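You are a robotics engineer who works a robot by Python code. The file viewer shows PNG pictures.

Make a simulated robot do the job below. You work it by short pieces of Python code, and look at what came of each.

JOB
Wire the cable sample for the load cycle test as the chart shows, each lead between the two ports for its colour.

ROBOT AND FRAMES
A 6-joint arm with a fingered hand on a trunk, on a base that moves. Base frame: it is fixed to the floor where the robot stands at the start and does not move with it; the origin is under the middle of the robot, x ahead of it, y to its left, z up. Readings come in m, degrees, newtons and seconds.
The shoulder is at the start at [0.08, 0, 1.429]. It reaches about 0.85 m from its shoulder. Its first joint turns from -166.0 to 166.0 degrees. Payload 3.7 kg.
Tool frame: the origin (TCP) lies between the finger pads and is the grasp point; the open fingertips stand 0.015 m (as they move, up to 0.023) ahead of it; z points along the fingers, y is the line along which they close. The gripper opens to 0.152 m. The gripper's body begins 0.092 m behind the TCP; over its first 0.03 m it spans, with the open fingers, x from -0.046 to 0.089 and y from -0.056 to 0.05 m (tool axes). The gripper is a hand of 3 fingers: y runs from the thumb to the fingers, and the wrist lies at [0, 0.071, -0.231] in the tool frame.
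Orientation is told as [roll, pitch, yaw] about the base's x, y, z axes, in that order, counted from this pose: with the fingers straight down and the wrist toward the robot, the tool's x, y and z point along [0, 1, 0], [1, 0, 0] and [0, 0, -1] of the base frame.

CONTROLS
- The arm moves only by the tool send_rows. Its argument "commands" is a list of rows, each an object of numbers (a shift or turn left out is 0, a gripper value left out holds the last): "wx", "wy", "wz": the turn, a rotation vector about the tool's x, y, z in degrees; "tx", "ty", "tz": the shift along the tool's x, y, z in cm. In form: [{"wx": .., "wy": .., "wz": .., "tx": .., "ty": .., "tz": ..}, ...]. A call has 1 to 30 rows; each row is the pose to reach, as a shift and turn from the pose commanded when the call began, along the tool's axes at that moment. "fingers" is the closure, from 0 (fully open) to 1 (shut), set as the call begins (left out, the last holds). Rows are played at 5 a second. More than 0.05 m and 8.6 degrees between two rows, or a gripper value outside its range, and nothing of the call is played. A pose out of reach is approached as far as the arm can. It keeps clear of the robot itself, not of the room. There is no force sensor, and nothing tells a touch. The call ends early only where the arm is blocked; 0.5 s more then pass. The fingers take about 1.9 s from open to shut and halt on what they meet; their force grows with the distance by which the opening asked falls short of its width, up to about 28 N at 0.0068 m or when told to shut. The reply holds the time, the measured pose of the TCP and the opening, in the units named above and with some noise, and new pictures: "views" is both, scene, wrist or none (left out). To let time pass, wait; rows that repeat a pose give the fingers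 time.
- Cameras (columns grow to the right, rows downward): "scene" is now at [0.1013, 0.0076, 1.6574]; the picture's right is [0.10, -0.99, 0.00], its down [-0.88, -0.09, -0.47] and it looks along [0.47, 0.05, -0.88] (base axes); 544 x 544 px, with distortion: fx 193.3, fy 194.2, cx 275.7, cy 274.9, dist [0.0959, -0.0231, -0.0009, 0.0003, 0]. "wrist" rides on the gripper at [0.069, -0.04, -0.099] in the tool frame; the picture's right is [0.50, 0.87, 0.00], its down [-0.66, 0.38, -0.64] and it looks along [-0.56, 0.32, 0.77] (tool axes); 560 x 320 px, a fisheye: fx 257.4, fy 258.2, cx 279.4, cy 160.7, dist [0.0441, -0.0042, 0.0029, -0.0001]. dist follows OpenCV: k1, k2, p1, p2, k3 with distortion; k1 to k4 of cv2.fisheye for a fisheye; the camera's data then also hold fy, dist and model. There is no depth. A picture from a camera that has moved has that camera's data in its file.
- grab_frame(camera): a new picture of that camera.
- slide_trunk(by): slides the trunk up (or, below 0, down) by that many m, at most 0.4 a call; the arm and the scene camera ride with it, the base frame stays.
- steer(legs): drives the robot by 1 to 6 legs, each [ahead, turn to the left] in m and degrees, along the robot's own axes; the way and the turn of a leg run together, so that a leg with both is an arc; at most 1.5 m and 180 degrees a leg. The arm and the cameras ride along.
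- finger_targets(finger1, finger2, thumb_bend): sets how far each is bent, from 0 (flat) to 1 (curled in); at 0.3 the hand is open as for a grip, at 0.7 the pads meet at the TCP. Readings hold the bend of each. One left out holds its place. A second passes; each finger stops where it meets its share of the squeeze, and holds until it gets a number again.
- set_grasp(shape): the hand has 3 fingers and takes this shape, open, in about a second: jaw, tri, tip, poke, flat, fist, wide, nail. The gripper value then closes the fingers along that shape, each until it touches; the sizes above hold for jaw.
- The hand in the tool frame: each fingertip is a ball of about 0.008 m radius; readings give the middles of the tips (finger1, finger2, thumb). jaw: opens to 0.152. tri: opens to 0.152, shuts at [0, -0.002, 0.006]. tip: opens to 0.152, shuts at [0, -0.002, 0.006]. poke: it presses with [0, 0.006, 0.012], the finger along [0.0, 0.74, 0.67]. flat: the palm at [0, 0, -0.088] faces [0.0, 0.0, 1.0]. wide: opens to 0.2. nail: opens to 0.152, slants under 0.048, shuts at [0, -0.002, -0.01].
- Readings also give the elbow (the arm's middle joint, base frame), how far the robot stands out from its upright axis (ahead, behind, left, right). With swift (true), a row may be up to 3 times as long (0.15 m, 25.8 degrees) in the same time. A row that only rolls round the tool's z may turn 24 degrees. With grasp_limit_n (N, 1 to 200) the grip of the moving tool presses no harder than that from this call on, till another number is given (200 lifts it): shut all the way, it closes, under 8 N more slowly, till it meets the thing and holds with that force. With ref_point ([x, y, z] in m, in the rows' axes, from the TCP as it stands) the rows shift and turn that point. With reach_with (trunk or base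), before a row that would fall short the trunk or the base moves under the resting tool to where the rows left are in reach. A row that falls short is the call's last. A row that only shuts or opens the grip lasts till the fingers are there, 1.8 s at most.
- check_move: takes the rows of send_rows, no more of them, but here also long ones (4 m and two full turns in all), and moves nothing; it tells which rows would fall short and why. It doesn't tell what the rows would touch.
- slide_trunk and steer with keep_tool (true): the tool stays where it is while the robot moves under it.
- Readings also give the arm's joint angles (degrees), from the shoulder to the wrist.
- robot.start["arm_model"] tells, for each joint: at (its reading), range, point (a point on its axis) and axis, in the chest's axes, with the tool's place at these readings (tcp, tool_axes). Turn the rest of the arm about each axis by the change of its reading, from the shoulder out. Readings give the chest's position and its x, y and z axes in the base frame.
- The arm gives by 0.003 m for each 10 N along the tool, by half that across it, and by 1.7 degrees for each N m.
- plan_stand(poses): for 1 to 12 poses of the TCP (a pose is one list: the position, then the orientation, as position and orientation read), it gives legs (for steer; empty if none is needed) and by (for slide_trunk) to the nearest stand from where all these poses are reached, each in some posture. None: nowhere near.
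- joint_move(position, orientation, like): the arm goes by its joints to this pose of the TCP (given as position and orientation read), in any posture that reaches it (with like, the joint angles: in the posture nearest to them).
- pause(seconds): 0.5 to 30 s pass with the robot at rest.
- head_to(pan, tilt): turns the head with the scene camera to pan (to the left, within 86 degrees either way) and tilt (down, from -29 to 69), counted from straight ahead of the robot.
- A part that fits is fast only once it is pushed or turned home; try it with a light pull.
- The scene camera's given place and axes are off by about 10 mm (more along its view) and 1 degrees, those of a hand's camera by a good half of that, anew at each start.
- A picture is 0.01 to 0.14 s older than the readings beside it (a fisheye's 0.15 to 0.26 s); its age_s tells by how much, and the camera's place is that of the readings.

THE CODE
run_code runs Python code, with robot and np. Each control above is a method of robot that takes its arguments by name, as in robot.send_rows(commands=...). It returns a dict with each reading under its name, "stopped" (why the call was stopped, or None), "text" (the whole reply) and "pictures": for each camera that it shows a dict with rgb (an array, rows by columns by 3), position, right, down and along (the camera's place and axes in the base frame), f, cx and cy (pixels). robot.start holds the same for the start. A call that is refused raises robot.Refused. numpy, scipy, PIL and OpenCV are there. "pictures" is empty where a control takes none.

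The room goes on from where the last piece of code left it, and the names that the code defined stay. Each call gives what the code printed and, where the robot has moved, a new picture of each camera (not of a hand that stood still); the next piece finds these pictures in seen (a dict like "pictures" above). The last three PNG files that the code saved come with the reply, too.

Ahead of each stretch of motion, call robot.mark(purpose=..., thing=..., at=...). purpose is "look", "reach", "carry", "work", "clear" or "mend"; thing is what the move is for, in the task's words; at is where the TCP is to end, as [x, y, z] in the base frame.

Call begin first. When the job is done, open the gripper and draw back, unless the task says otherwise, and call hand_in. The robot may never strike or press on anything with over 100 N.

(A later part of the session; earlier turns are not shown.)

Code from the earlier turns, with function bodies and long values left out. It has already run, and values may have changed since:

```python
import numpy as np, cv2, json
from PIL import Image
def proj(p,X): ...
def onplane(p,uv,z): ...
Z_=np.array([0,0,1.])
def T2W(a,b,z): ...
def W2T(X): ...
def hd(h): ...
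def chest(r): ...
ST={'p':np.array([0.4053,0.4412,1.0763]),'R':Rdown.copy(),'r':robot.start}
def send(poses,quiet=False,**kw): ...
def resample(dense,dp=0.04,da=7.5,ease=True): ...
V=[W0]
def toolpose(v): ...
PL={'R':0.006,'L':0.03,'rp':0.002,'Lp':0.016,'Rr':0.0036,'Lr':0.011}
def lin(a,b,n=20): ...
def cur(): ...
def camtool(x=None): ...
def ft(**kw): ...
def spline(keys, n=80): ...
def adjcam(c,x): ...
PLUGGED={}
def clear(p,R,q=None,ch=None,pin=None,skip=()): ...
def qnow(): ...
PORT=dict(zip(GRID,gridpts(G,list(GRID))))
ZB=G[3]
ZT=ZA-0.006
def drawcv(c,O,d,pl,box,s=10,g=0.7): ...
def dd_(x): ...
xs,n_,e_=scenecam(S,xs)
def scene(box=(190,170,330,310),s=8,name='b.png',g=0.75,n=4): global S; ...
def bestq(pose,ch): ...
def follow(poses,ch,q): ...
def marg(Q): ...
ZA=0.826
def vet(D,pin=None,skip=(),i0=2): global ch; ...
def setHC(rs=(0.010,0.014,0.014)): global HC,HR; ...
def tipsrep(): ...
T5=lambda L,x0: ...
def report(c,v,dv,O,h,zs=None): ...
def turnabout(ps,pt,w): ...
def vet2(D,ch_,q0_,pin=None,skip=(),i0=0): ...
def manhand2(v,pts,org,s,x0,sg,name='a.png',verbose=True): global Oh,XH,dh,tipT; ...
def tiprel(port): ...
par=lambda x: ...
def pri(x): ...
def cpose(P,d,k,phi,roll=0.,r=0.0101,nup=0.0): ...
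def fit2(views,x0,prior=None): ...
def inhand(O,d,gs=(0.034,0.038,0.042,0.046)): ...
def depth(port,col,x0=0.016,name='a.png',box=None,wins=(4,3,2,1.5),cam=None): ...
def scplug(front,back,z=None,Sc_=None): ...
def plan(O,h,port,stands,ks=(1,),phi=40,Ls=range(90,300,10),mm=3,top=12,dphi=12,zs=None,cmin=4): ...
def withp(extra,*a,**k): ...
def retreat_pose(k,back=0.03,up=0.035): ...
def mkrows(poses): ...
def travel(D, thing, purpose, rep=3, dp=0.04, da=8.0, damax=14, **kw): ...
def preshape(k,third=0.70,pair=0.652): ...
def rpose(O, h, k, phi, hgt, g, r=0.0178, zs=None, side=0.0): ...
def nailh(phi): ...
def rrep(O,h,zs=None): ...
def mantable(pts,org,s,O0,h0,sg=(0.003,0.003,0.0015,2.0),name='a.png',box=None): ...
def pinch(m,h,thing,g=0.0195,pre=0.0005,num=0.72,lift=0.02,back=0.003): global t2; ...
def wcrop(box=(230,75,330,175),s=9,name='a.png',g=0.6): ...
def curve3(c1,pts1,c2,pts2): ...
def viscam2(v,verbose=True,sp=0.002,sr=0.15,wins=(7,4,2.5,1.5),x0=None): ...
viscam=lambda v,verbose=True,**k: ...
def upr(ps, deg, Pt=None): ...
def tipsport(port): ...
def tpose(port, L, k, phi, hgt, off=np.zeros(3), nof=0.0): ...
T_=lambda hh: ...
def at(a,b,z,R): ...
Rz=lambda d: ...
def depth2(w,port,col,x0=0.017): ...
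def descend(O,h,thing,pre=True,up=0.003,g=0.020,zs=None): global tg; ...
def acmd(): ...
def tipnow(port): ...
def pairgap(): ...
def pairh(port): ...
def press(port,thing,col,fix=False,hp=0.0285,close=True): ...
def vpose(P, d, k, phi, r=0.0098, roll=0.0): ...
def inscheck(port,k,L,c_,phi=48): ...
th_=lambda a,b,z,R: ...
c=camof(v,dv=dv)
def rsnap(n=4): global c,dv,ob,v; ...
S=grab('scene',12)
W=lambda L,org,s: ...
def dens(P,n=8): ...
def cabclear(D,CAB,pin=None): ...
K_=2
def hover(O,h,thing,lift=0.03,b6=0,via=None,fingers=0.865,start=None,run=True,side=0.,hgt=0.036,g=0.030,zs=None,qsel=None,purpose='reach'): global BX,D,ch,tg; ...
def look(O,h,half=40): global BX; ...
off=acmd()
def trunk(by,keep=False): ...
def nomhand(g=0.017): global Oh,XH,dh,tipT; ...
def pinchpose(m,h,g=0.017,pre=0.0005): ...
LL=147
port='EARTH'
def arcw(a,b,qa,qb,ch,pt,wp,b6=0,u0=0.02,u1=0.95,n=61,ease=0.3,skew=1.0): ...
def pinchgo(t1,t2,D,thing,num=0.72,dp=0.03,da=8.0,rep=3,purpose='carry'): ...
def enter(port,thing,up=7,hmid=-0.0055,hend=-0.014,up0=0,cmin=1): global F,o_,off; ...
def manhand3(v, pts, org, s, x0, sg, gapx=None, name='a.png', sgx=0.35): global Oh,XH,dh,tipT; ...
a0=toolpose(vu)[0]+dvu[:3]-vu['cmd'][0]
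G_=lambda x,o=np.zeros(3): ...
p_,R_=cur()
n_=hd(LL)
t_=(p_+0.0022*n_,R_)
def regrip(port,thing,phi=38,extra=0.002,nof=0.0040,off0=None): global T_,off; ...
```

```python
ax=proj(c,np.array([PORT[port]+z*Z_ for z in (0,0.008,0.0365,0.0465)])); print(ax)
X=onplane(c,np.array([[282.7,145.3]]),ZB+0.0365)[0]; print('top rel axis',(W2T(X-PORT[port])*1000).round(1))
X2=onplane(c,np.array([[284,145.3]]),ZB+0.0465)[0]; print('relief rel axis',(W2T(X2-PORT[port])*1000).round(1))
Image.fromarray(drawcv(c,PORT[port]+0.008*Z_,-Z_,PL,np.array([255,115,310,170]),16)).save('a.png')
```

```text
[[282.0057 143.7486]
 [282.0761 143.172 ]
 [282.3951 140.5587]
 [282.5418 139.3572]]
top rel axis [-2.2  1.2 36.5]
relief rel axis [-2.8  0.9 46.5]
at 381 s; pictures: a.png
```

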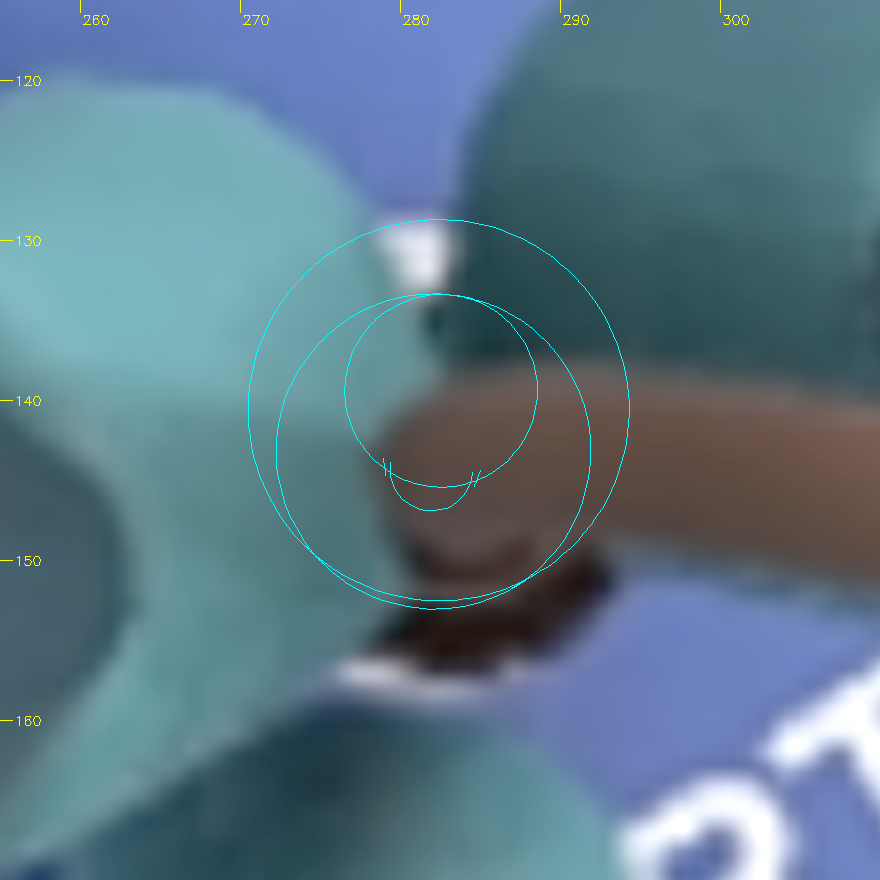

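```python
ims=[]
for i,w in enumerate(V):
    if 'r' in w and (253<w['r']['time']<266 or 292<w['r']['time']<302 or w['r']['time']>374):
        c_,dv_,_=viscam(w,False); a_=toolpose(w)[0]+dv_[:3]-w['cmd'][0]; t=np.array(w['r']['fingertips']); pt_='SCREEN' if w['r']['time']<270 else 'OUT-' if w['r']['time']<310 else 'EARTH'
        print(i,w['r']['time'],(W2T(a_)*1000).round(1),(np.hypot(t[:,0],t[:,1])*1000).round(1),round(float(w['r']['position'][2]-ZB)*1000,1))
        ims.append(drawcv(c_,PORT[pt_]+(0.0015 if w['r']['position'][2]-ZB<0.041 else 0.008)*Z_,-Z_,PL,np.array([250,105,310,165]),5,0.6)); cv2.putText(ims[-1],str(w['r']['time']),(5,290),0,0.6,(255,255,0),1)
while len(ims)%4: ims.append(ims[-1]*0)
Image.fromarray(np.vstack([np.hstack(ims[i:i+4]) for i in range(0,len(ims),4)])).save('a.png')
```

```text
96 253.6 [0.1 2.6 5.1] [11.1  8.  11.1] 27.5
97 255.2 [-1.8  4.8  4.4] [9.  8.  9.1] 19.7
98 258.4 [0.9 1.1 0.1] [18.4 18.2 19.3] 47.5
99 261.6 [ 1.7 -1.1  2.1] [ 9.6 20.2 10.8] 31.5
100 262.8 [0.9 1.3 0.2] [18.2 18.1 19.6] 48.0
112 292.4 [-0.5  1.2  4.2] [10.6  9.1 12.8] 27.4
113 294.4 [0.4 0.7 0.6] [20.2 18.3 19.1] 49.6
114 297.7 [0.9 1.  7.6] [11.9 18.3 10.2] 37.2
115 299.2 [ 0.9  1.  -0.6] [11.8 18.3  8.9] 39.6
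140 375.1 [-2.3 -0.1  0.3] [18.2 18.9 19.5] 47.7
141 378.4 [ 0.9  0.6 15.4] [12.7 18.9  5.6] 44.2
at 381 s; pictures: a.png
```

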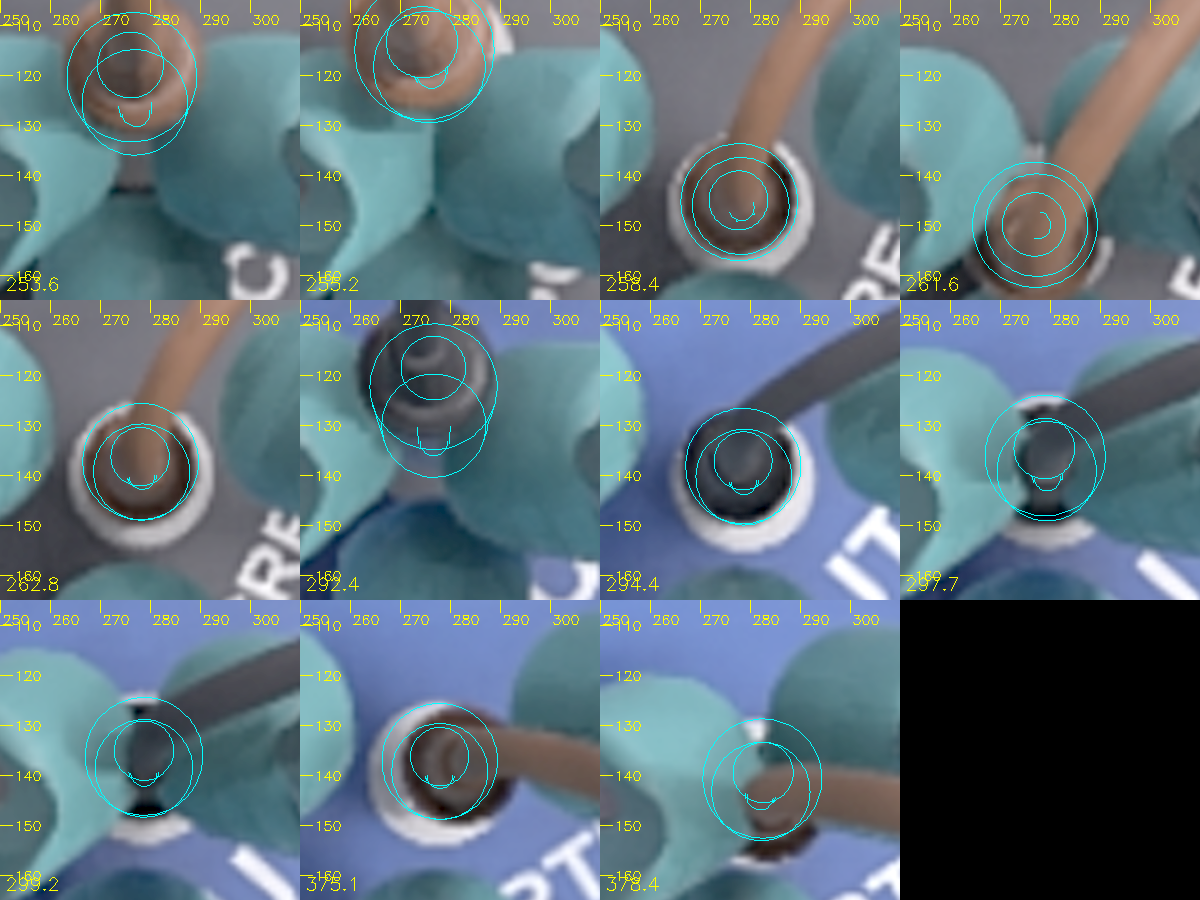

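```python
w=V[140]; c_,dv_,_=viscam(w,False); Xr=onplane(c_,np.array([[282,137.3]]),ZB+0.043)[0]-PORT[port]; Xr[2]=0; print(W2T(Xr)*1000)
o1=Xr+0.0007*hd(LL)
robot.mark(purpose='mend',thing='top of brown lead second plug',at=T_(0.048,o1)[0].tolist())
send([T_(0.036),T_(0.044),T_(0.046)],quiet=True); send([T_(0.048,o1)]*3,fingers=0.872); rsnap(4); tipsport(port)
Image.fromarray(drawcv(c,PORT[port]+0.007*Z_,-Z_,PL,np.array([240,100,320,180]),10)).save('b.png')
```

```text
[-1.4737 -1.5727  0.    ]
t 383.4 stopped None tcp [0.686  0.6901 0.9231] err mm [-1.8 -0.5 -0. ] rot [0.1 0.1 0.1] q [-36.6, 43.2, 0.0, 50.5, -46.6, -41.7, -163.2] w 0.0234 bend [0.64, 0.65, 0.64] chz 1.325
rings {'SCREEN': 26, 'B1': 30, 'B2': 10, 'OUT-': 14, 'EARTH': 24, 'OUT+': 25} dv [-0.9  1.2  0.7] [ 0.07 -0.05  0.05] med 0.11 actual-cmd [-1.9 -0.1  1.3]
tip centres rel port [[-8.3, -13.4, 53.6], [-16.7, 12.9, 35.7], [10.4, 16.0, 51.9]] pair mid [ 1.   1.3 52.7]
at 384 s; pictures: scene, wrist, b.png
```

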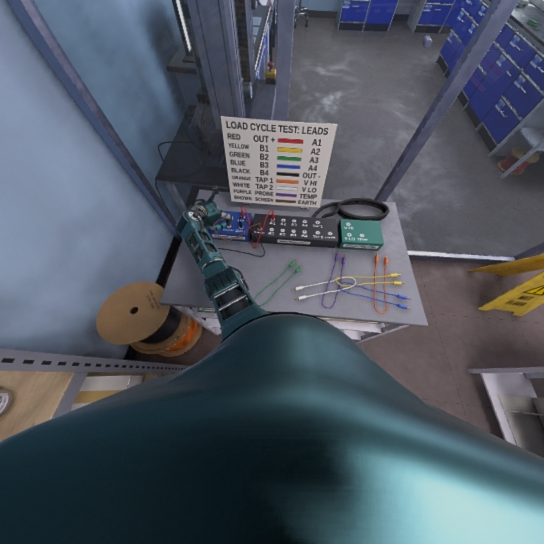

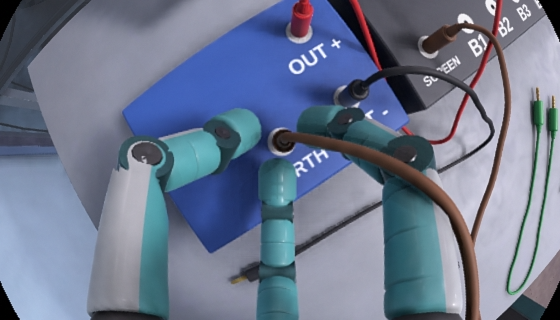

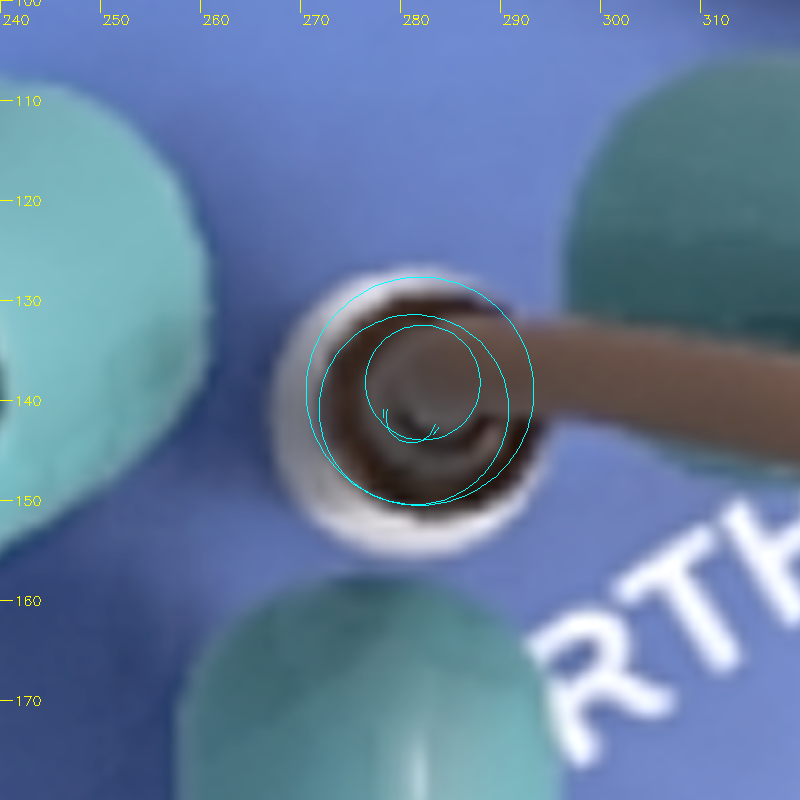

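```python
zt=ZB+0.044; X=onplane(c,np.array([[283.8,140.0],[278.0,135.3]]),zt); mv=X[0]-X[1]; top=X[0]-PORT[port]; top[2]=0; print(W2T(mv)*1000,W2T(top)*1000)
o2=o1-mv; print(W2T(o2)*1000)
send([T_(0.048,o2)]*3); ft(finger1=0.705,thumb_bend=0.705); tipsrep(); rsnap(4); tipsport(port)
Image.fromarray(drawcv(c,PORT[port]+0.007*Z_,-Z_,PL,np.array([240,100,320,180]),10)).save('b.png')
```

```text
[-3.6177 -1.196   0.    ] [-1.1619 -0.2283  0.    ]
[1.5569 0.0046 0.    ]
t 384.8 stopped None tcp [0.6826 0.688  0.9226] err mm [-1.6 -1.5 -0.5] rot [0.1 0.1 0.1] q [-36.7, 42.3, 0.0, 52.3, -46.0, -42.3, -164.0] w 0.0206 bend [0.65, 0.65, 0.64] chz 1.3251
t 386.1 stopped None tcp [0.6827 0.687  0.9233] err mm [-1.5 -2.5  0.2] rot [ 0.1 -0.   0.1] q [-36.7, 42.3, 0.0, 52.4, -46.0, -42.4, -164.1] w 0.0022 bend [0.68, 0.65, 0.69] chz 1.3255
tips r,z [(0.0106, 0.0067), (0.0178, 0.0061), (0.0092, 0.0062)]
tips [[9.7, 4.3, 6.7], [-15.1, 9.4, 6.1], [0.0, -9.2, 6.2]] gap 16.6
rings {'SCREEN': 26, 'B1': 29, 'B2': 7, 'OUT-': 25, 'EARTH': 5, 'OUT+': 25} dv [-1.3  1.4  1.9] [ 0.08 -0.04  0.16] med 0.1 actual-cmd [-1.6 -0.3  2.5]
tip centres rel port [[-8.2, -5.7, 51.2], [-20.1, 11.5, 36.8], [-0.6, 9.1, 50.5]] pair mid [-4.4  1.7 50.8]
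at 386 s; pictures: scene, wrist, b.png
```

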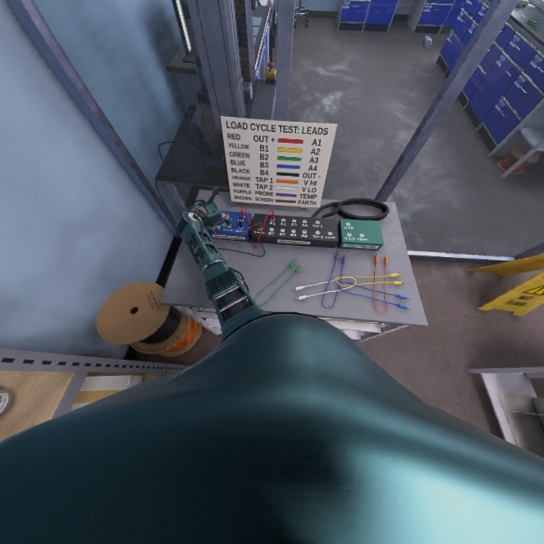

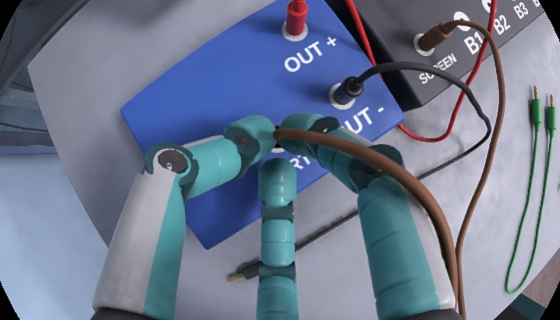

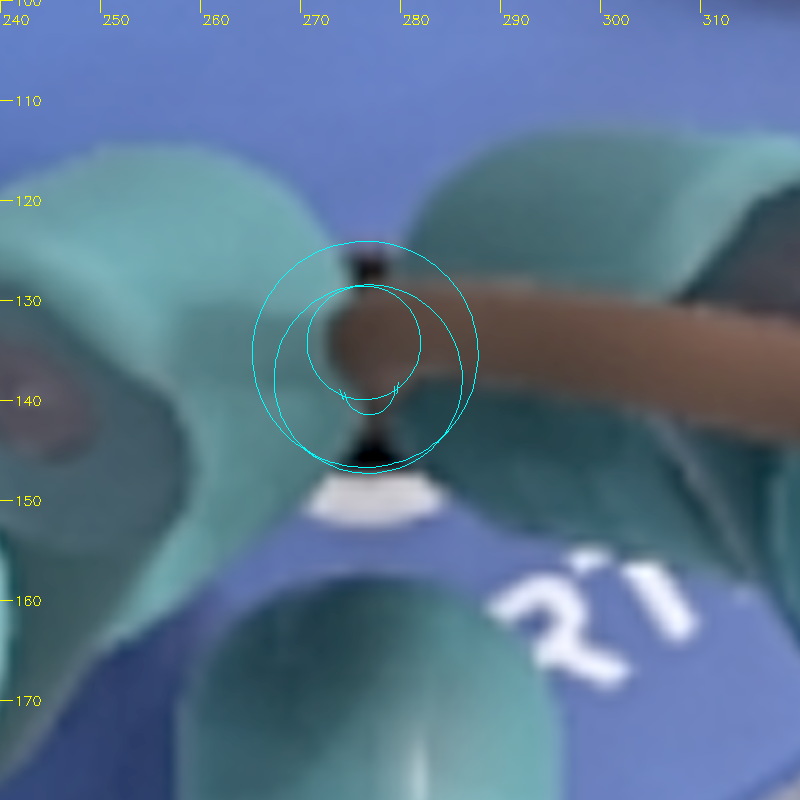

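```python
off=off+o2
press(port,'brown lead second plug','brown',close=False); print(PLUGGED)
```

```text
t 387.8 stopped None tcp [0.6847 0.689  0.9116] err mm [ 0.5 -0.5  8. ] rot [-0.2 -0.7  0.3] q [-36.9, 43.0, 0.0, 47.7, -50.4, -39.5, -159.0] w 0.002 bend [0.67, 0.65, 0.69] chz 1.325
tips [[10.8, 5.3, 8.2], [-15.1, 9.4, 6.1], [0.3, -5.6, 3.2]] gap 15.9
rings {'SCREEN': 25, 'B1': 27, 'B2': 6, 'OUT-': 26, 'EARTH': 3, 'OUT+': 25} dv [-0.3  0.1  1.1] [ 0.08 -0.02  0.11] med 0.11 actual-cmd [-1.4  0.8  9.5]
tip centres rel port [[-7.6, -6.4, 37.9], [-19.6, 12.6, 24.3], [-4.6, 9.2, 39.6]] pair mid [-6.1  1.4 38.7]
t 388.7 stopped None tcp [0.6833 0.6895 0.9138] err mm [-0.9  0.  -4.1] rot [-0.1  0.2  0.1] q [-36.7, 42.5, 0.0, 50.1, -47.4, -41.1, -162.0] w 0.0013 bend [0.67, 0.65, 0.69] chz 1.3247
tips [[10.8, 5.3, 8.2], [-15.1, 9.4, 6.1], [-0.3, -4.0, 2.2]] gap 15.7
rings {'SCREEN': 26, 'B1': 28, 'B2': 7, 'OUT-': 26, 'OUT+': 25} dv [-1.2  0.8  1.7] [ 0.11 -0.06  0.1 ] med 0.11 actual-cmd [-1.5  0.9 -3.1]
tip centres rel port [[-7.8, -6.3, 39.5], [-20.0, 12.7, 26.1], [-6.7, 9.3, 41.1]] pair mid [-7.3  1.5 40.3]
rose by 1.6
{'OUT+': 'red', 'A1': 'red', 'SCREEN': 'brown', 'OUT-': 'black', 'EARTH': 'brown'}
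at 389 s; pictures: scene, wrist, a.png
```

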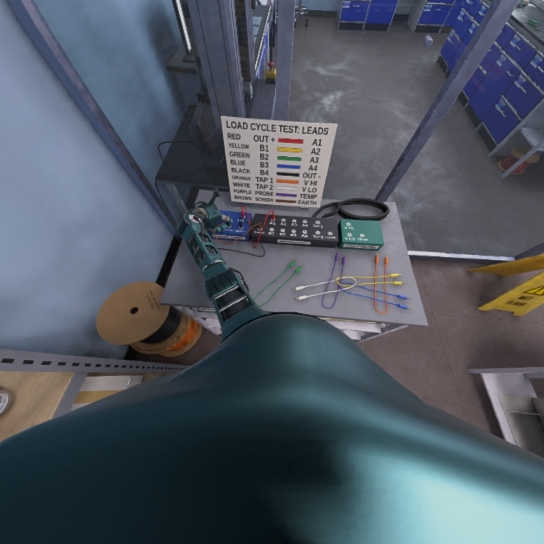

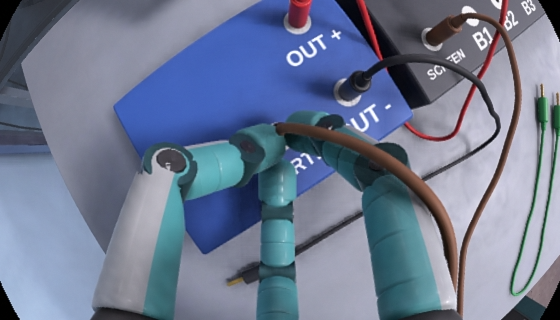

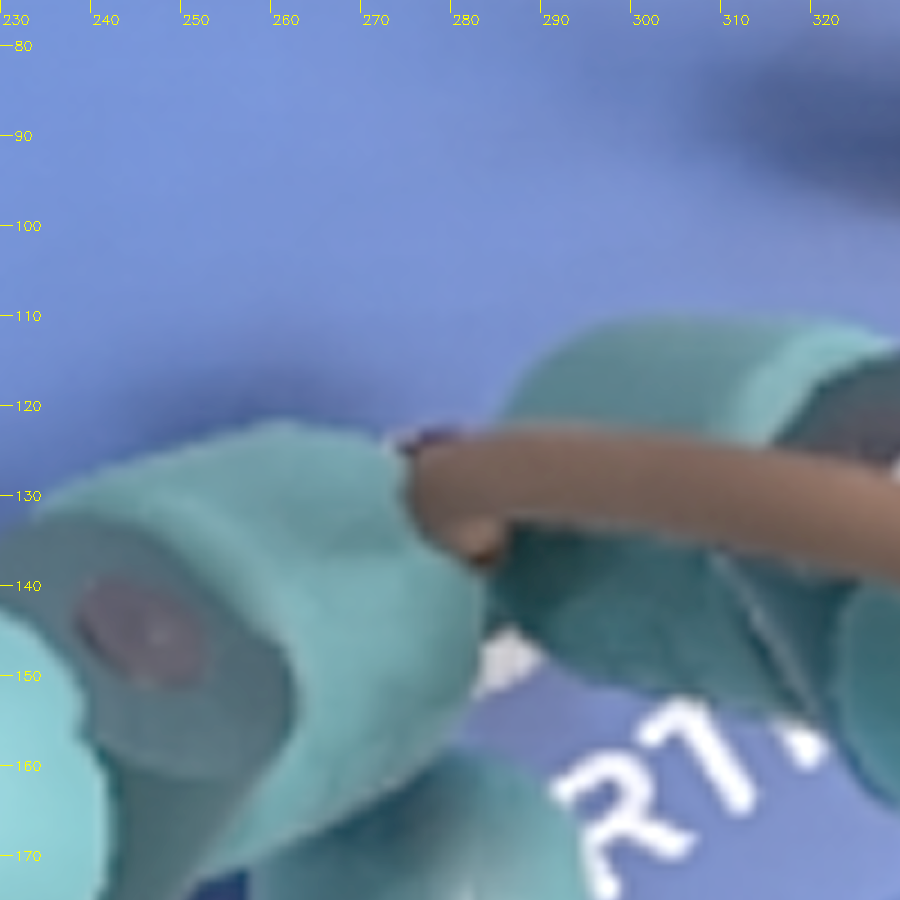

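```python
scene((175,190,285,290),9,'b.png',n=10,g=0.75); wcrop((300,0,560,320),3,'a.png',0.7)
```

```text
at 389 s; pictures: b.png, a.png
```

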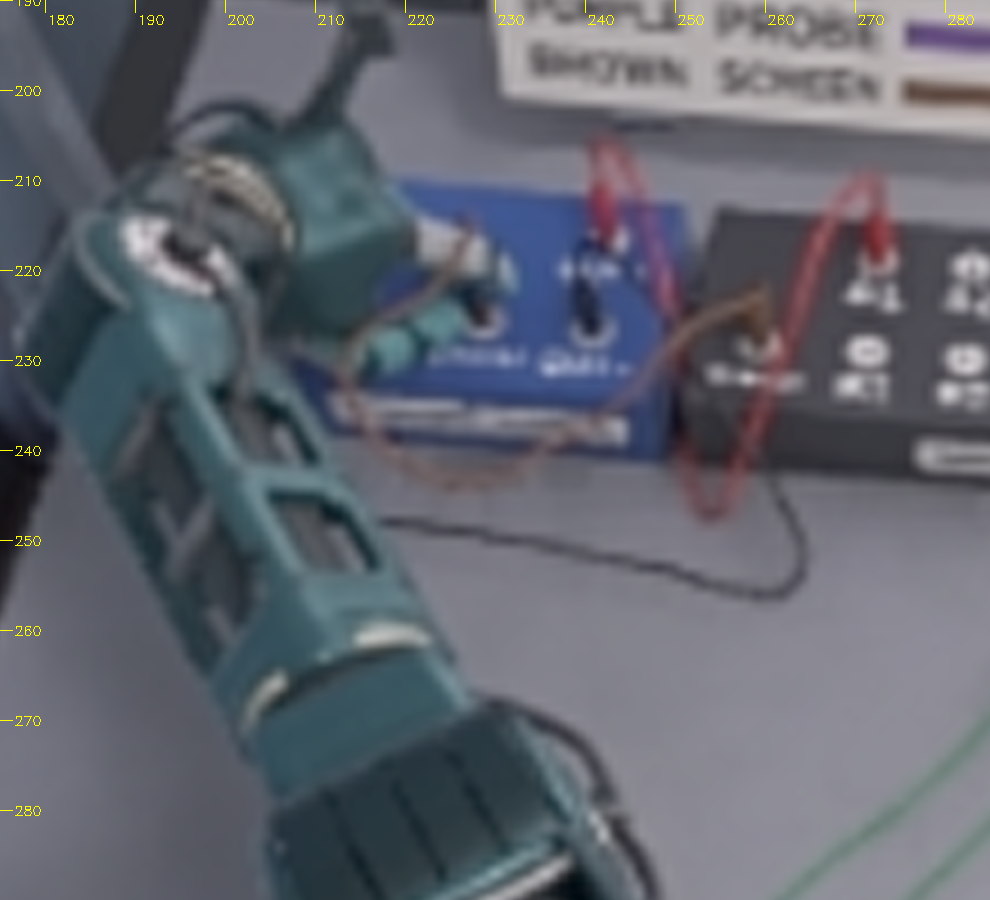

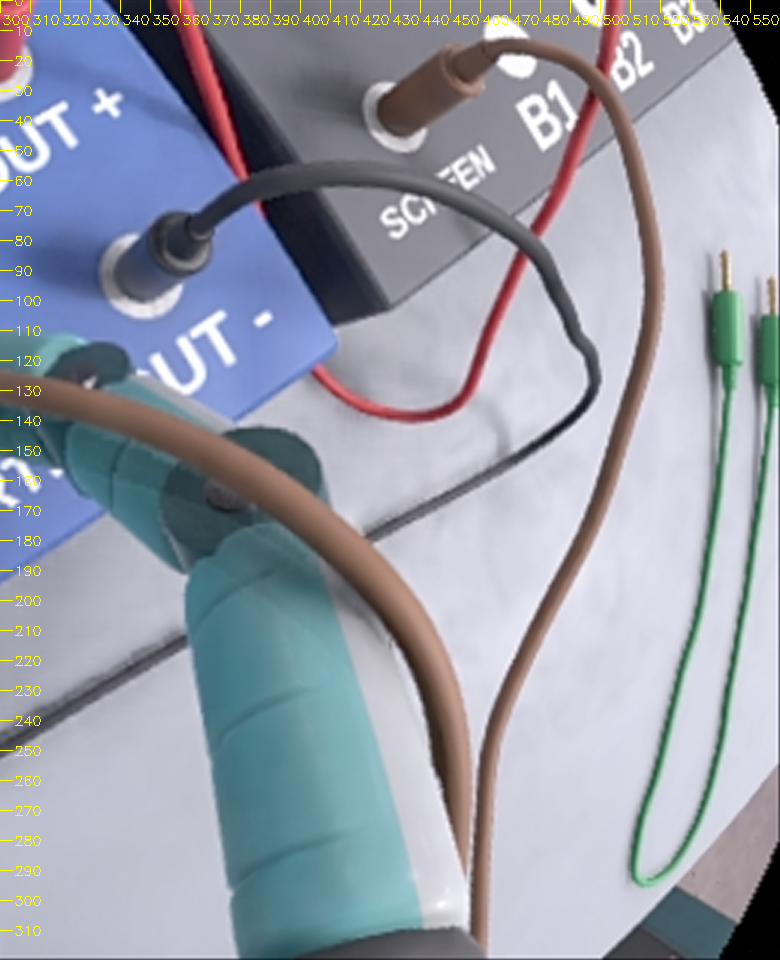

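```python
scene((285,245,420,325),9,'b.png',n=12,g=0.8); Sc=adjcam(S,xs)
print([ (k,((proj(Sc,PORT[k])[0])).round(1).tolist()) for k in ('B2','TAP2','VLO','TEMP')])
tp=lambda a,b,h:T2W(a,b,ZA)-0.018*hd(h)
sts=[(0.011,b_,z) for b_ in (0.419,0.30,0.20) for z in (1.20,1.26,1.325)]
print('yellow->B1'); r_=plan(tp(0.54,-0.075,-85),-85,'B1',sts,ks=(1,),phi=46,dphi=3,Ls=range(230,300,10),top=14)
print('yellow->A2'); r_=plan(tp(0.54,-0.075,-85),-85,'A2',sts,ks=(1,),phi=46,dphi=3,Ls=range(230,300,10),top=14)
```

```text
[('B2', [282.3, 230.0]), ('TAP2', [317.6, 232.4]), ('VLO', [349.2, 234.4]), ('TEMP', [361.8, 235.1])]
yellow->B1
(93, (0.011, 0.3, 1.26), 1, 270, 'm', 14, 'box', 43, 'chart', 35, 'plugs', 14, [29, 24, 0, 88, 4, -74, 102], [2, 49, 0, 45, 70, -60, 147])
(93, (0.011, 0.419, 1.2), 1, 270, 'm', 11, 'box', 43, 'chart', 35, 'plugs', 14, [41, 39, 0, 75, 12, -76, 91], [15, 55, 0, 47, 70, -74, 149])
(93, (0.011, 0.3, 1.2), 1, 270, 'm', 6, 'box', 43, 'chart', 35, 'plugs', 14, [29, 28, 0, 96, 4, -85, 103], [2, 50, 0, 57, 64, -65, 160])
(93, (0.011, 0.2, 1.26), 1, 270, 'm', 6, 'box', 43, 'chart', 35, 'plugs', 14, [16, 18, 0, 99, -5, -78, 115], [-8, 51, 0, 42, 68, -49, 149])
(94, (0.011, 0.419, 1.26), 1, 260, 'm', 16, 'box', 43, 'chart', 57, 'plugs', 17, [41, 37, 0, 66, 12, -65, 89], [14, 44, 0, 56, 67, -64, 152])
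(94, (0.011, 0.3, 1.325), 1, 260, 'm', 14, 'box', 43, 'chart', 57, 'plugs', 17, [29, 23, 0, 77, 4, -60, 101], [1, 40, 0, 49, 70, -47, 146])
(94, (0.011, 0.419, 1.2), 1, 260, 'm', 8, 'box', 43, 'chart', 57, 'plugs', 17, [41, 39, 0, 75, 12, -76, 91], [14, 45, 0, 66, 63, -68, 163])
(94, (0.011, 0.3, 1.26), 1, 260, 'm', 5, 'box', 43, 'chart', 57, 'plugs', 17, [29, 24, 0, 88, 4, -74, 102], [1, 40, 0, 64, 59, -54, 163])
(94, (0.011, 0.2, 1.325), 1, 260, 'm', 5, 'box', 43, 'chart', 57, 'plugs', 17, [16, 16, 0, 88, -5, -64, 116], [-10, 43, 0, 44, 69, -36, 148])
(96, (0.011, 0.419, 1.325), 1, 250, 'm', 17, 'box', 43, 'chart', 81, 'plugs', 22, [41, 38, 0, 50, 14, -51, 85], [13, 35, 0, 59, 67, -51, 151])
(96, (0.011, 0.419, 1.26), 1, 250, 'm', 6, 'box', 43, 'chart', 81, 'plugs', 22, [41, 37, 0, 66, 12, -65, 89], [13, 36, 0, 72, 58, -57, 165])
(96, (0.011, 0.3, 1.325), 1, 250, 'm', 4, 'box', 43, 'chart', 81, 'plugs', 22, [29, 23, 0, 77, 4, -60, 101], [-1, 32, 0, 64, 57, -39, 163])
(98, (0.011, 0.419, 1.325), 1, 240, 'm', 6, 'box', 43, 'chart', 91, 'plugs', 27, [41, 38, 0, 50, 14, -51, 85], [10, 28, 0, 71, 55, -43, 165])
yellow->A2
(96, (0.011, 0.419, 1.2), 1, 250, 'm', 12, 'box', 43, 'chart', 20, 'plugs', 31, [41, 39, 0, 75, 12, -76, 91], [16, 54, 0, 49, 63, -58, 158])
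(96, (0.011, 0.3, 1.26), 1, 250, 'm', 6, 'box', 43, 'chart', 20, 'plugs', 31, [29, 24, 0, 88, 4, -74, 102], [4, 47, 0, 49, 61, -44, 159])
(98, (0.011, 0.419, 1.325), 1, 240, 'm', 16, 'box', 43, 'chart', 30, 'plugs', 28, [41, 38, 0, 50, 14, -51, 85], [15, 46, 0, 38, 74, -40, 141])
(98, (0.011, 0.419, 1.26), 1, 240, 'm', 8, 'box', 43, 'chart', 30, 'plugs', 28, [41, 37, 0, 66, 12, -65, 89], [15, 44, 0, 56, 58, -46, 163])
(98, (0.011, 0.3, 1.325), 1, 240, 'm', 3, 'box', 43, 'chart', 30, 'plugs', 28, [29, 23, 0, 77, 4, -60, 101], [1, 40, 0, 49, 60, -30, 159])
(101, (0.011, 0.419, 1.325), 1, 230, 'm', 6, 'box', 43, 'chart', 37, 'plugs', 25, [41, 38, 0, 50, 14, -51, 85], [12, 37, 0, 56, 56, -32, 164])
at 389 s; pictures: b.png
```

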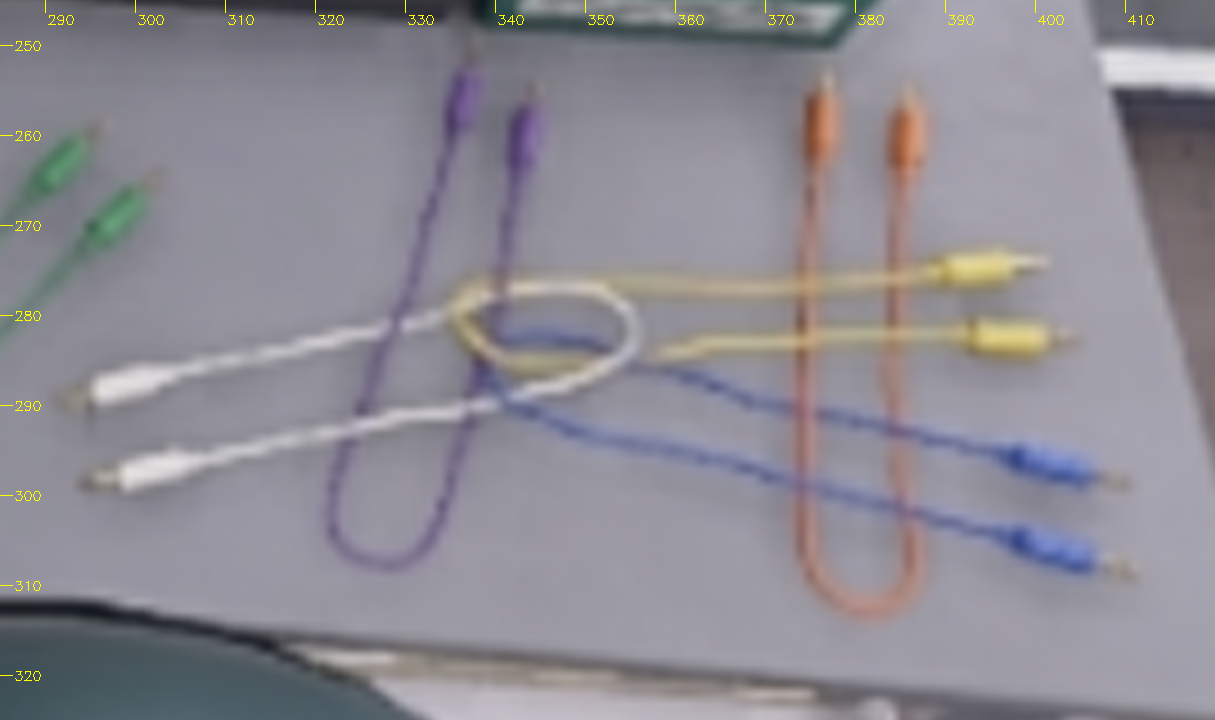

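```python
Oy1,hy1=scplug((285+1010/9,245+266/9),(285+943/9,245+270/9)); Oy2,hy2=scplug((285+1047/9,245+340/9),(285+970/9,245+338/9))
K_=1; PHI=46; ch=chest(ST['r']); p_,R_=cur()
r1=(p_+0.022*hd(125)+0.010*Z_,R_); r2=(p_+0.045*hd(120)+0.035*Z_,R_)
tg=rpose(Oy1,hy1,1,46,0.04,0.03); qa=follow([r1,r2],ch,qnow())[-1]; qb=bestq(tg,ch)[0]; print(qa.round(),qb.round())
setHC((0.022,0.022,0.022))
wp=[(0.655,0.70,1.02),(0.60,0.52,1.045),(0.56,0.28,1.01),(0.545,0.08,0.93)]
D=arcw(r2,tg,qa,qb,ch,np.array([0,0,0.01]),wp,b6=0,u0=0.05,u1=0.85,n=81); Q=follow(D,ch,qa); print(marg(Q),np.abs(Q[:,5]).min())
cl=[clear(p,R,q,ch) for (p,R),q in zip(D,Q)]; print({k:min(c_[k]+(i,) for i,c_ in enumerate(cl)) for k in cl[0]})
ct=camtool(); Xt=T2W(0.50,0.13,ZT)
for i in range(40,81,3):
    p,R=D[i]; X=R.T@(Xt-p); print(i,W2T(p).round(3),Q[i].round(),proj(ct,X)[0].round(),round(np.linalg.norm(X-ct['position']),3))
```

```text
[ 0.5432 -0.0645  0.826 ] -80.3 len 31
[ 0.5057 -0.0736  0.826 ] -85.8 len 34
[ -42.   44.    0.   55.  -47.  -49. -164.] [ 43.  36.   0.  59.  17. -60.  80.]
-1.8222770797140413 49.24174335325356
{'table': (26, 12, 80), 'box': (48, 6, 0), 'chart': (127, 14, 0), 'plugs': (42, 0, 0)}
40 [0.559 0.353 1.028] [ 13.   2.   0. 132.  -4. -91. -35.] [-107.  125.] 0.309
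43 [0.555 0.324 1.022] [ 13.   0.   0. 131.  -4. -90. -16.] [-38. 159.] 0.312
46 [0.552 0.296 1.015] [ 12.   0.   0. 129.  -5. -89.   2.] [ 20. 172.] 0.312
49 [0.55  0.267 1.007] [ 12.   2.   0. 127.  -5. -89.  20.] [ 67. 175.] 0.307
52 [0.548 0.238 0.998] [ 13.   5.   0. 123.  -4. -89.  36.] [105. 173.] 0.298
55 [0.547 0.209 0.988] [ 15.   8.   0. 119.  -3. -89.  51.] [133. 170.] 0.285
58 [0.546 0.179 0.976] [ 18.  12.   0. 114.  -1. -88.  64.] [153. 170.] 0.27
61 [0.545 0.148 0.964] [ 22.  16.   0. 108.   2. -86.  76.] [166. 174.] 0.256
64 [0.544 0.118 0.951] [ 25.  20.   0. 102.   4. -83.  86.] [173. 185.] 0.244
67 [0.544 0.088 0.937] [ 29.  25.   0.  94.   7. -80.  95.] [177. 202.] 0.236
70 [0.542 0.058 0.922] [ 33.  27.   0.  88.   9. -76.  95.] [163. 227.] 0.226
73 [0.541 0.029 0.907] [ 36.  29.   0.  81.  12. -72.  91.] [139. 258.] 0.217
76 [0.54  0.001 0.891] [ 39.  31.   0.  73.  14. -67.  87.] [115. 291.] 0.213
79 [ 0.539 -0.028  0.876] [ 42.  35.   0.  63.  16. -62.  82.] [ 90. 327.] 0.213
at 389 s; pictures: none, as the robot has not moved
```

```python
Xs=np.array([T2W(0.515,0.17,ZT),T2W(0.50,0.09,ZT),T2W(0.48,0.15,ZT)])
for b6,u1 in ((0,0.97),(25,0.97),(25,0.85),(40,0.9)):
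    D=arcw(r2,tg,qa,qb,ch,np.array([0,0,0.01]),wp,b6=b6,u0=0.0,u1=u1,n=81,ease=0.0); Q=follow(D,ch,qa); print(b6,u1,marg(Q),np.abs(Q[:,5]).min(),Q[:,6].min())
    for i in range(44,76,5):
        p,R=D[i]; X=(Xs-p)@R; print('  ',i,W2T(p).round(3),proj(ct,X).round().tolist(),round(np.linalg.norm(X[0]-ct['position']),3))
```

```text
0 0.97 8.093198070405265 49.24174335325356 -163.90680192959474
   44 [0.554 0.312 1.02 ] [[-82.0, 46.0], [-105.0, 124.0], [-131.0, 81.0]] 0.244
   49 [0.549 0.264 1.007] [[-23.0, 85.0], [-22.0, 158.0], [-57.0, 131.0]] 0.231
   54 [0.545 0.215 0.99 ] [[18.0, 103.0], [45.0, 168.0], [-1.0, 157.0]] 0.213
   59 [0.542 0.166 0.97 ] [[36.0, 118.0], [93.0, 170.0], [35.0, 177.0]] 0.192
   64 [0.541 0.118 0.948] [[30.0, 150.0], [122.0, 175.0], [53.0, 206.0]] 0.175
   69 [0.54  0.069 0.925] [[16.0, 212.0], [133.0, 196.0], [63.0, 253.0]] 0.173
   74 [0.54  0.021 0.901] [[25.0, 287.0], [134.0, 239.0], [81.0, 306.0]] 0.196
25 0.97 7.601883485372696 43.47412196262971 -164.3981165146273
   44 [0.554 0.311 1.016] [[-212.0, 116.0], [-199.0, 215.0], [-254.0, 200.0]] 0.2
   49 [0.549 0.263 1.003] [[-106.0, 159.0], [-76.0, 232.0], [-122.0, 234.0]] 0.194
   54 [0.545 0.215 0.986] [[-35.0, 173.0], [13.0, 226.0], [-35.0, 241.0]] 0.185
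   59 [0.542 0.167 0.967] [[6.0, 181.0], [75.0, 215.0], [22.0, 244.0]] 0.172
   64 [0.54  0.118 0.946] [[18.0, 203.0], [116.0, 209.0], [54.0, 258.0]] 0.162
   69 [0.54  0.069 0.924] [[17.0, 249.0], [134.0, 218.0], [70.0, 286.0]] 0.166
   74 [0.539 0.021 0.9  ] [[29.0, 302.0], [138.0, 249.0], [86.0, 320.0]] 0.193
25 0.85 7.942302389095147 43.95713987341016 -164.05769761090485
   44 [0.554 0.315 1.016] [[-73.0, 205.0], [-45.0, 249.0], [-79.0, 258.0]] 0.252
   49 [0.549 0.267 1.004] [[12.0, 203.0], [50.0, 231.0], [17.0, 248.0]] 0.25
   54 [0.547 0.218 0.988] [[69.0, 195.0], [120.0, 208.0], [83.0, 234.0]] 0.241
   59 [0.545 0.169 0.971] [[103.0, 193.0], [169.0, 187.0], [128.0, 225.0]] 0.229
   64 [0.544 0.118 0.95 ] [[120.0, 207.0], [199.0, 177.0], [157.0, 228.0]] 0.224
   69 [0.543 0.068 0.928] [[124.0, 236.0], [206.0, 189.0], [167.0, 247.0]] 0.229
   74 [0.541 0.02  0.902] [[82.0, 288.0], [169.0, 236.0], [131.0, 298.0]] 0.223
40 0.9 7.380703974595519 18.729860386772508 -164.61929602540448
   44 [0.555 0.313 1.013] [[-167.0, 269.0], [-123.0, 316.0], [-159.0, 346.0]] 0.209
   49 [0.55  0.265 1.001] [[-55.0, 253.0], [-11.0, 283.0], [-42.0, 312.0]] 0.21
   54 [0.546 0.217 0.986] [[16.0, 235.0], [69.0, 251.0], [36.0, 284.0]] 0.206
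   59 [0.543 0.168 0.968] [[58.0, 225.0], [127.0, 223.0], [87.0, 266.0]] 0.199
   64 [0.542 0.119 0.948] [[78.0, 231.0], [164.0, 206.0], [118.0, 261.0]] 0.195
   69 [0.542 0.069 0.926] [[89.0, 252.0], [181.0, 206.0], [136.0, 270.0]] 0.207
   74 [0.541 0.02  0.902] [[82.0, 288.0], [169.0, 236.0], [131.0, 298.0]] 0.223
at 389 s; pictures: none, as the robot has not moved
```

```python
Dy=arcw(r2,tg,qa,qb,ch,np.array([0,0,0.01]),wp,b6=0,u0=0.0,u1=0.97,n=81,ease=0.0); tgy=tg
robot.mark(purpose='clear',thing='brown lead second plug',at=r2[0].tolist())
send(resample(spline([cur(),r1,r2]),dp=0.014,da=6)+[r2],fingers=0.84); rsnap(5)
u=proj(c,PORT['EARTH']+0.02*Z_)[0].round().astype(int); print(u)
o=drawcv(c,PORT['EARTH']+0.0015*Z_,-Z_,PL,np.array([u[0]-35,max(0,u[1]-40),u[0]+35,max(0,u[1]-40)+70]),11); Image.fromarray(o).save('a.png')
```

```text
t 390.2 stopped None tcp [0.6601 0.727  0.951 ] err mm [-1.6 -1.5 -1.9] rot [-0.   0.2  0.1] q [-41.6, 44.0, 0.0, 55.1, -46.7, -49.0, -163.8] w 0.0245 bend [0.63, 0.64, 0.63] chz 1.3264
rings {'SCREEN': 12, 'B1': 15, 'OUT-': 25, 'EARTH': 26, 'OUT+': 17} dv [-1.2  0.8  1. ] [ 0.02 -0.02  0.08] med 0.1 actual-cmd [-2.4  0.3 -0.6]
[305  83]
at 392 s; pictures: scene, wrist, a.png
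```

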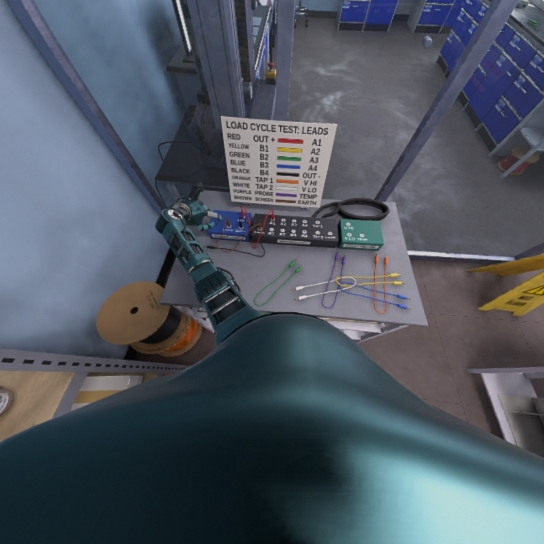

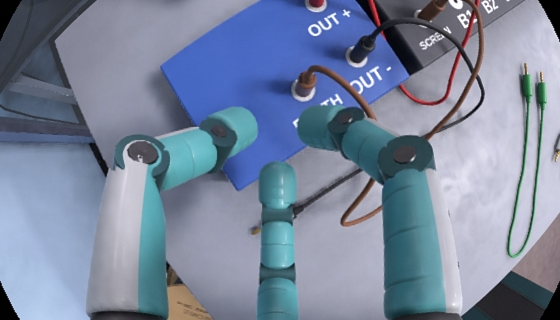

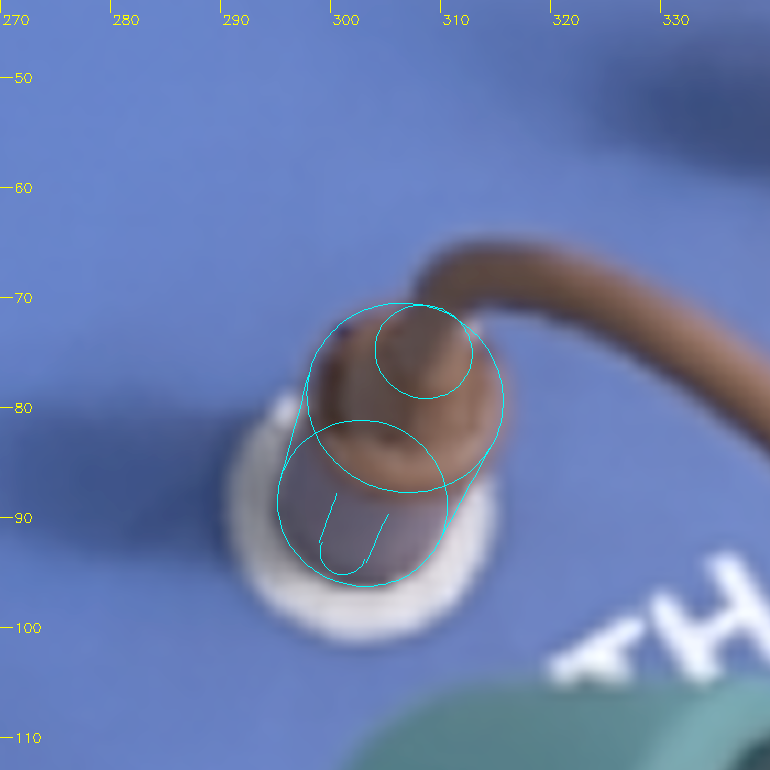

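```python
m_,c_=vet(Dy[:57])
if m_>3 and c_>15 and travel(Dy[:57],'yellow lead first plug','reach',rep=2,fingers=0.865):
    rsnap(8); wcrop((0,60,170,260),5,'a.png',0.8)
```

```text
q end [ 27.   2.   0. 119.   5. -82.   5.] margin 8.7 min|q6| 49.0 {'table': (106, 16, 56), 'box': (73, 6, 2), 'chart': (124, 14, 3), 'plugs': (59, 0, 2)}
t 397.7 stopped None tcp [0.5414 0.1942 0.9806] err mm [-2.  -1.5 -1.7] rot [ 0.  -0.2  0.1] q [27.6, 2.3, 0.0, 118.9, 5.1, -81.7, 4.8] w 0.021 bend [0.65, 0.65, 0.64] chz 1.3264
rings {'VLO': 27, 'TEMP': 28} dv [ 1.3  3.  -0.4] [-0.03  0.02  0.05] med 0.12 actual-cmd [-0.1  0.9 -2.5]
at 398 s; pictures: scene, wrist, a.png
```

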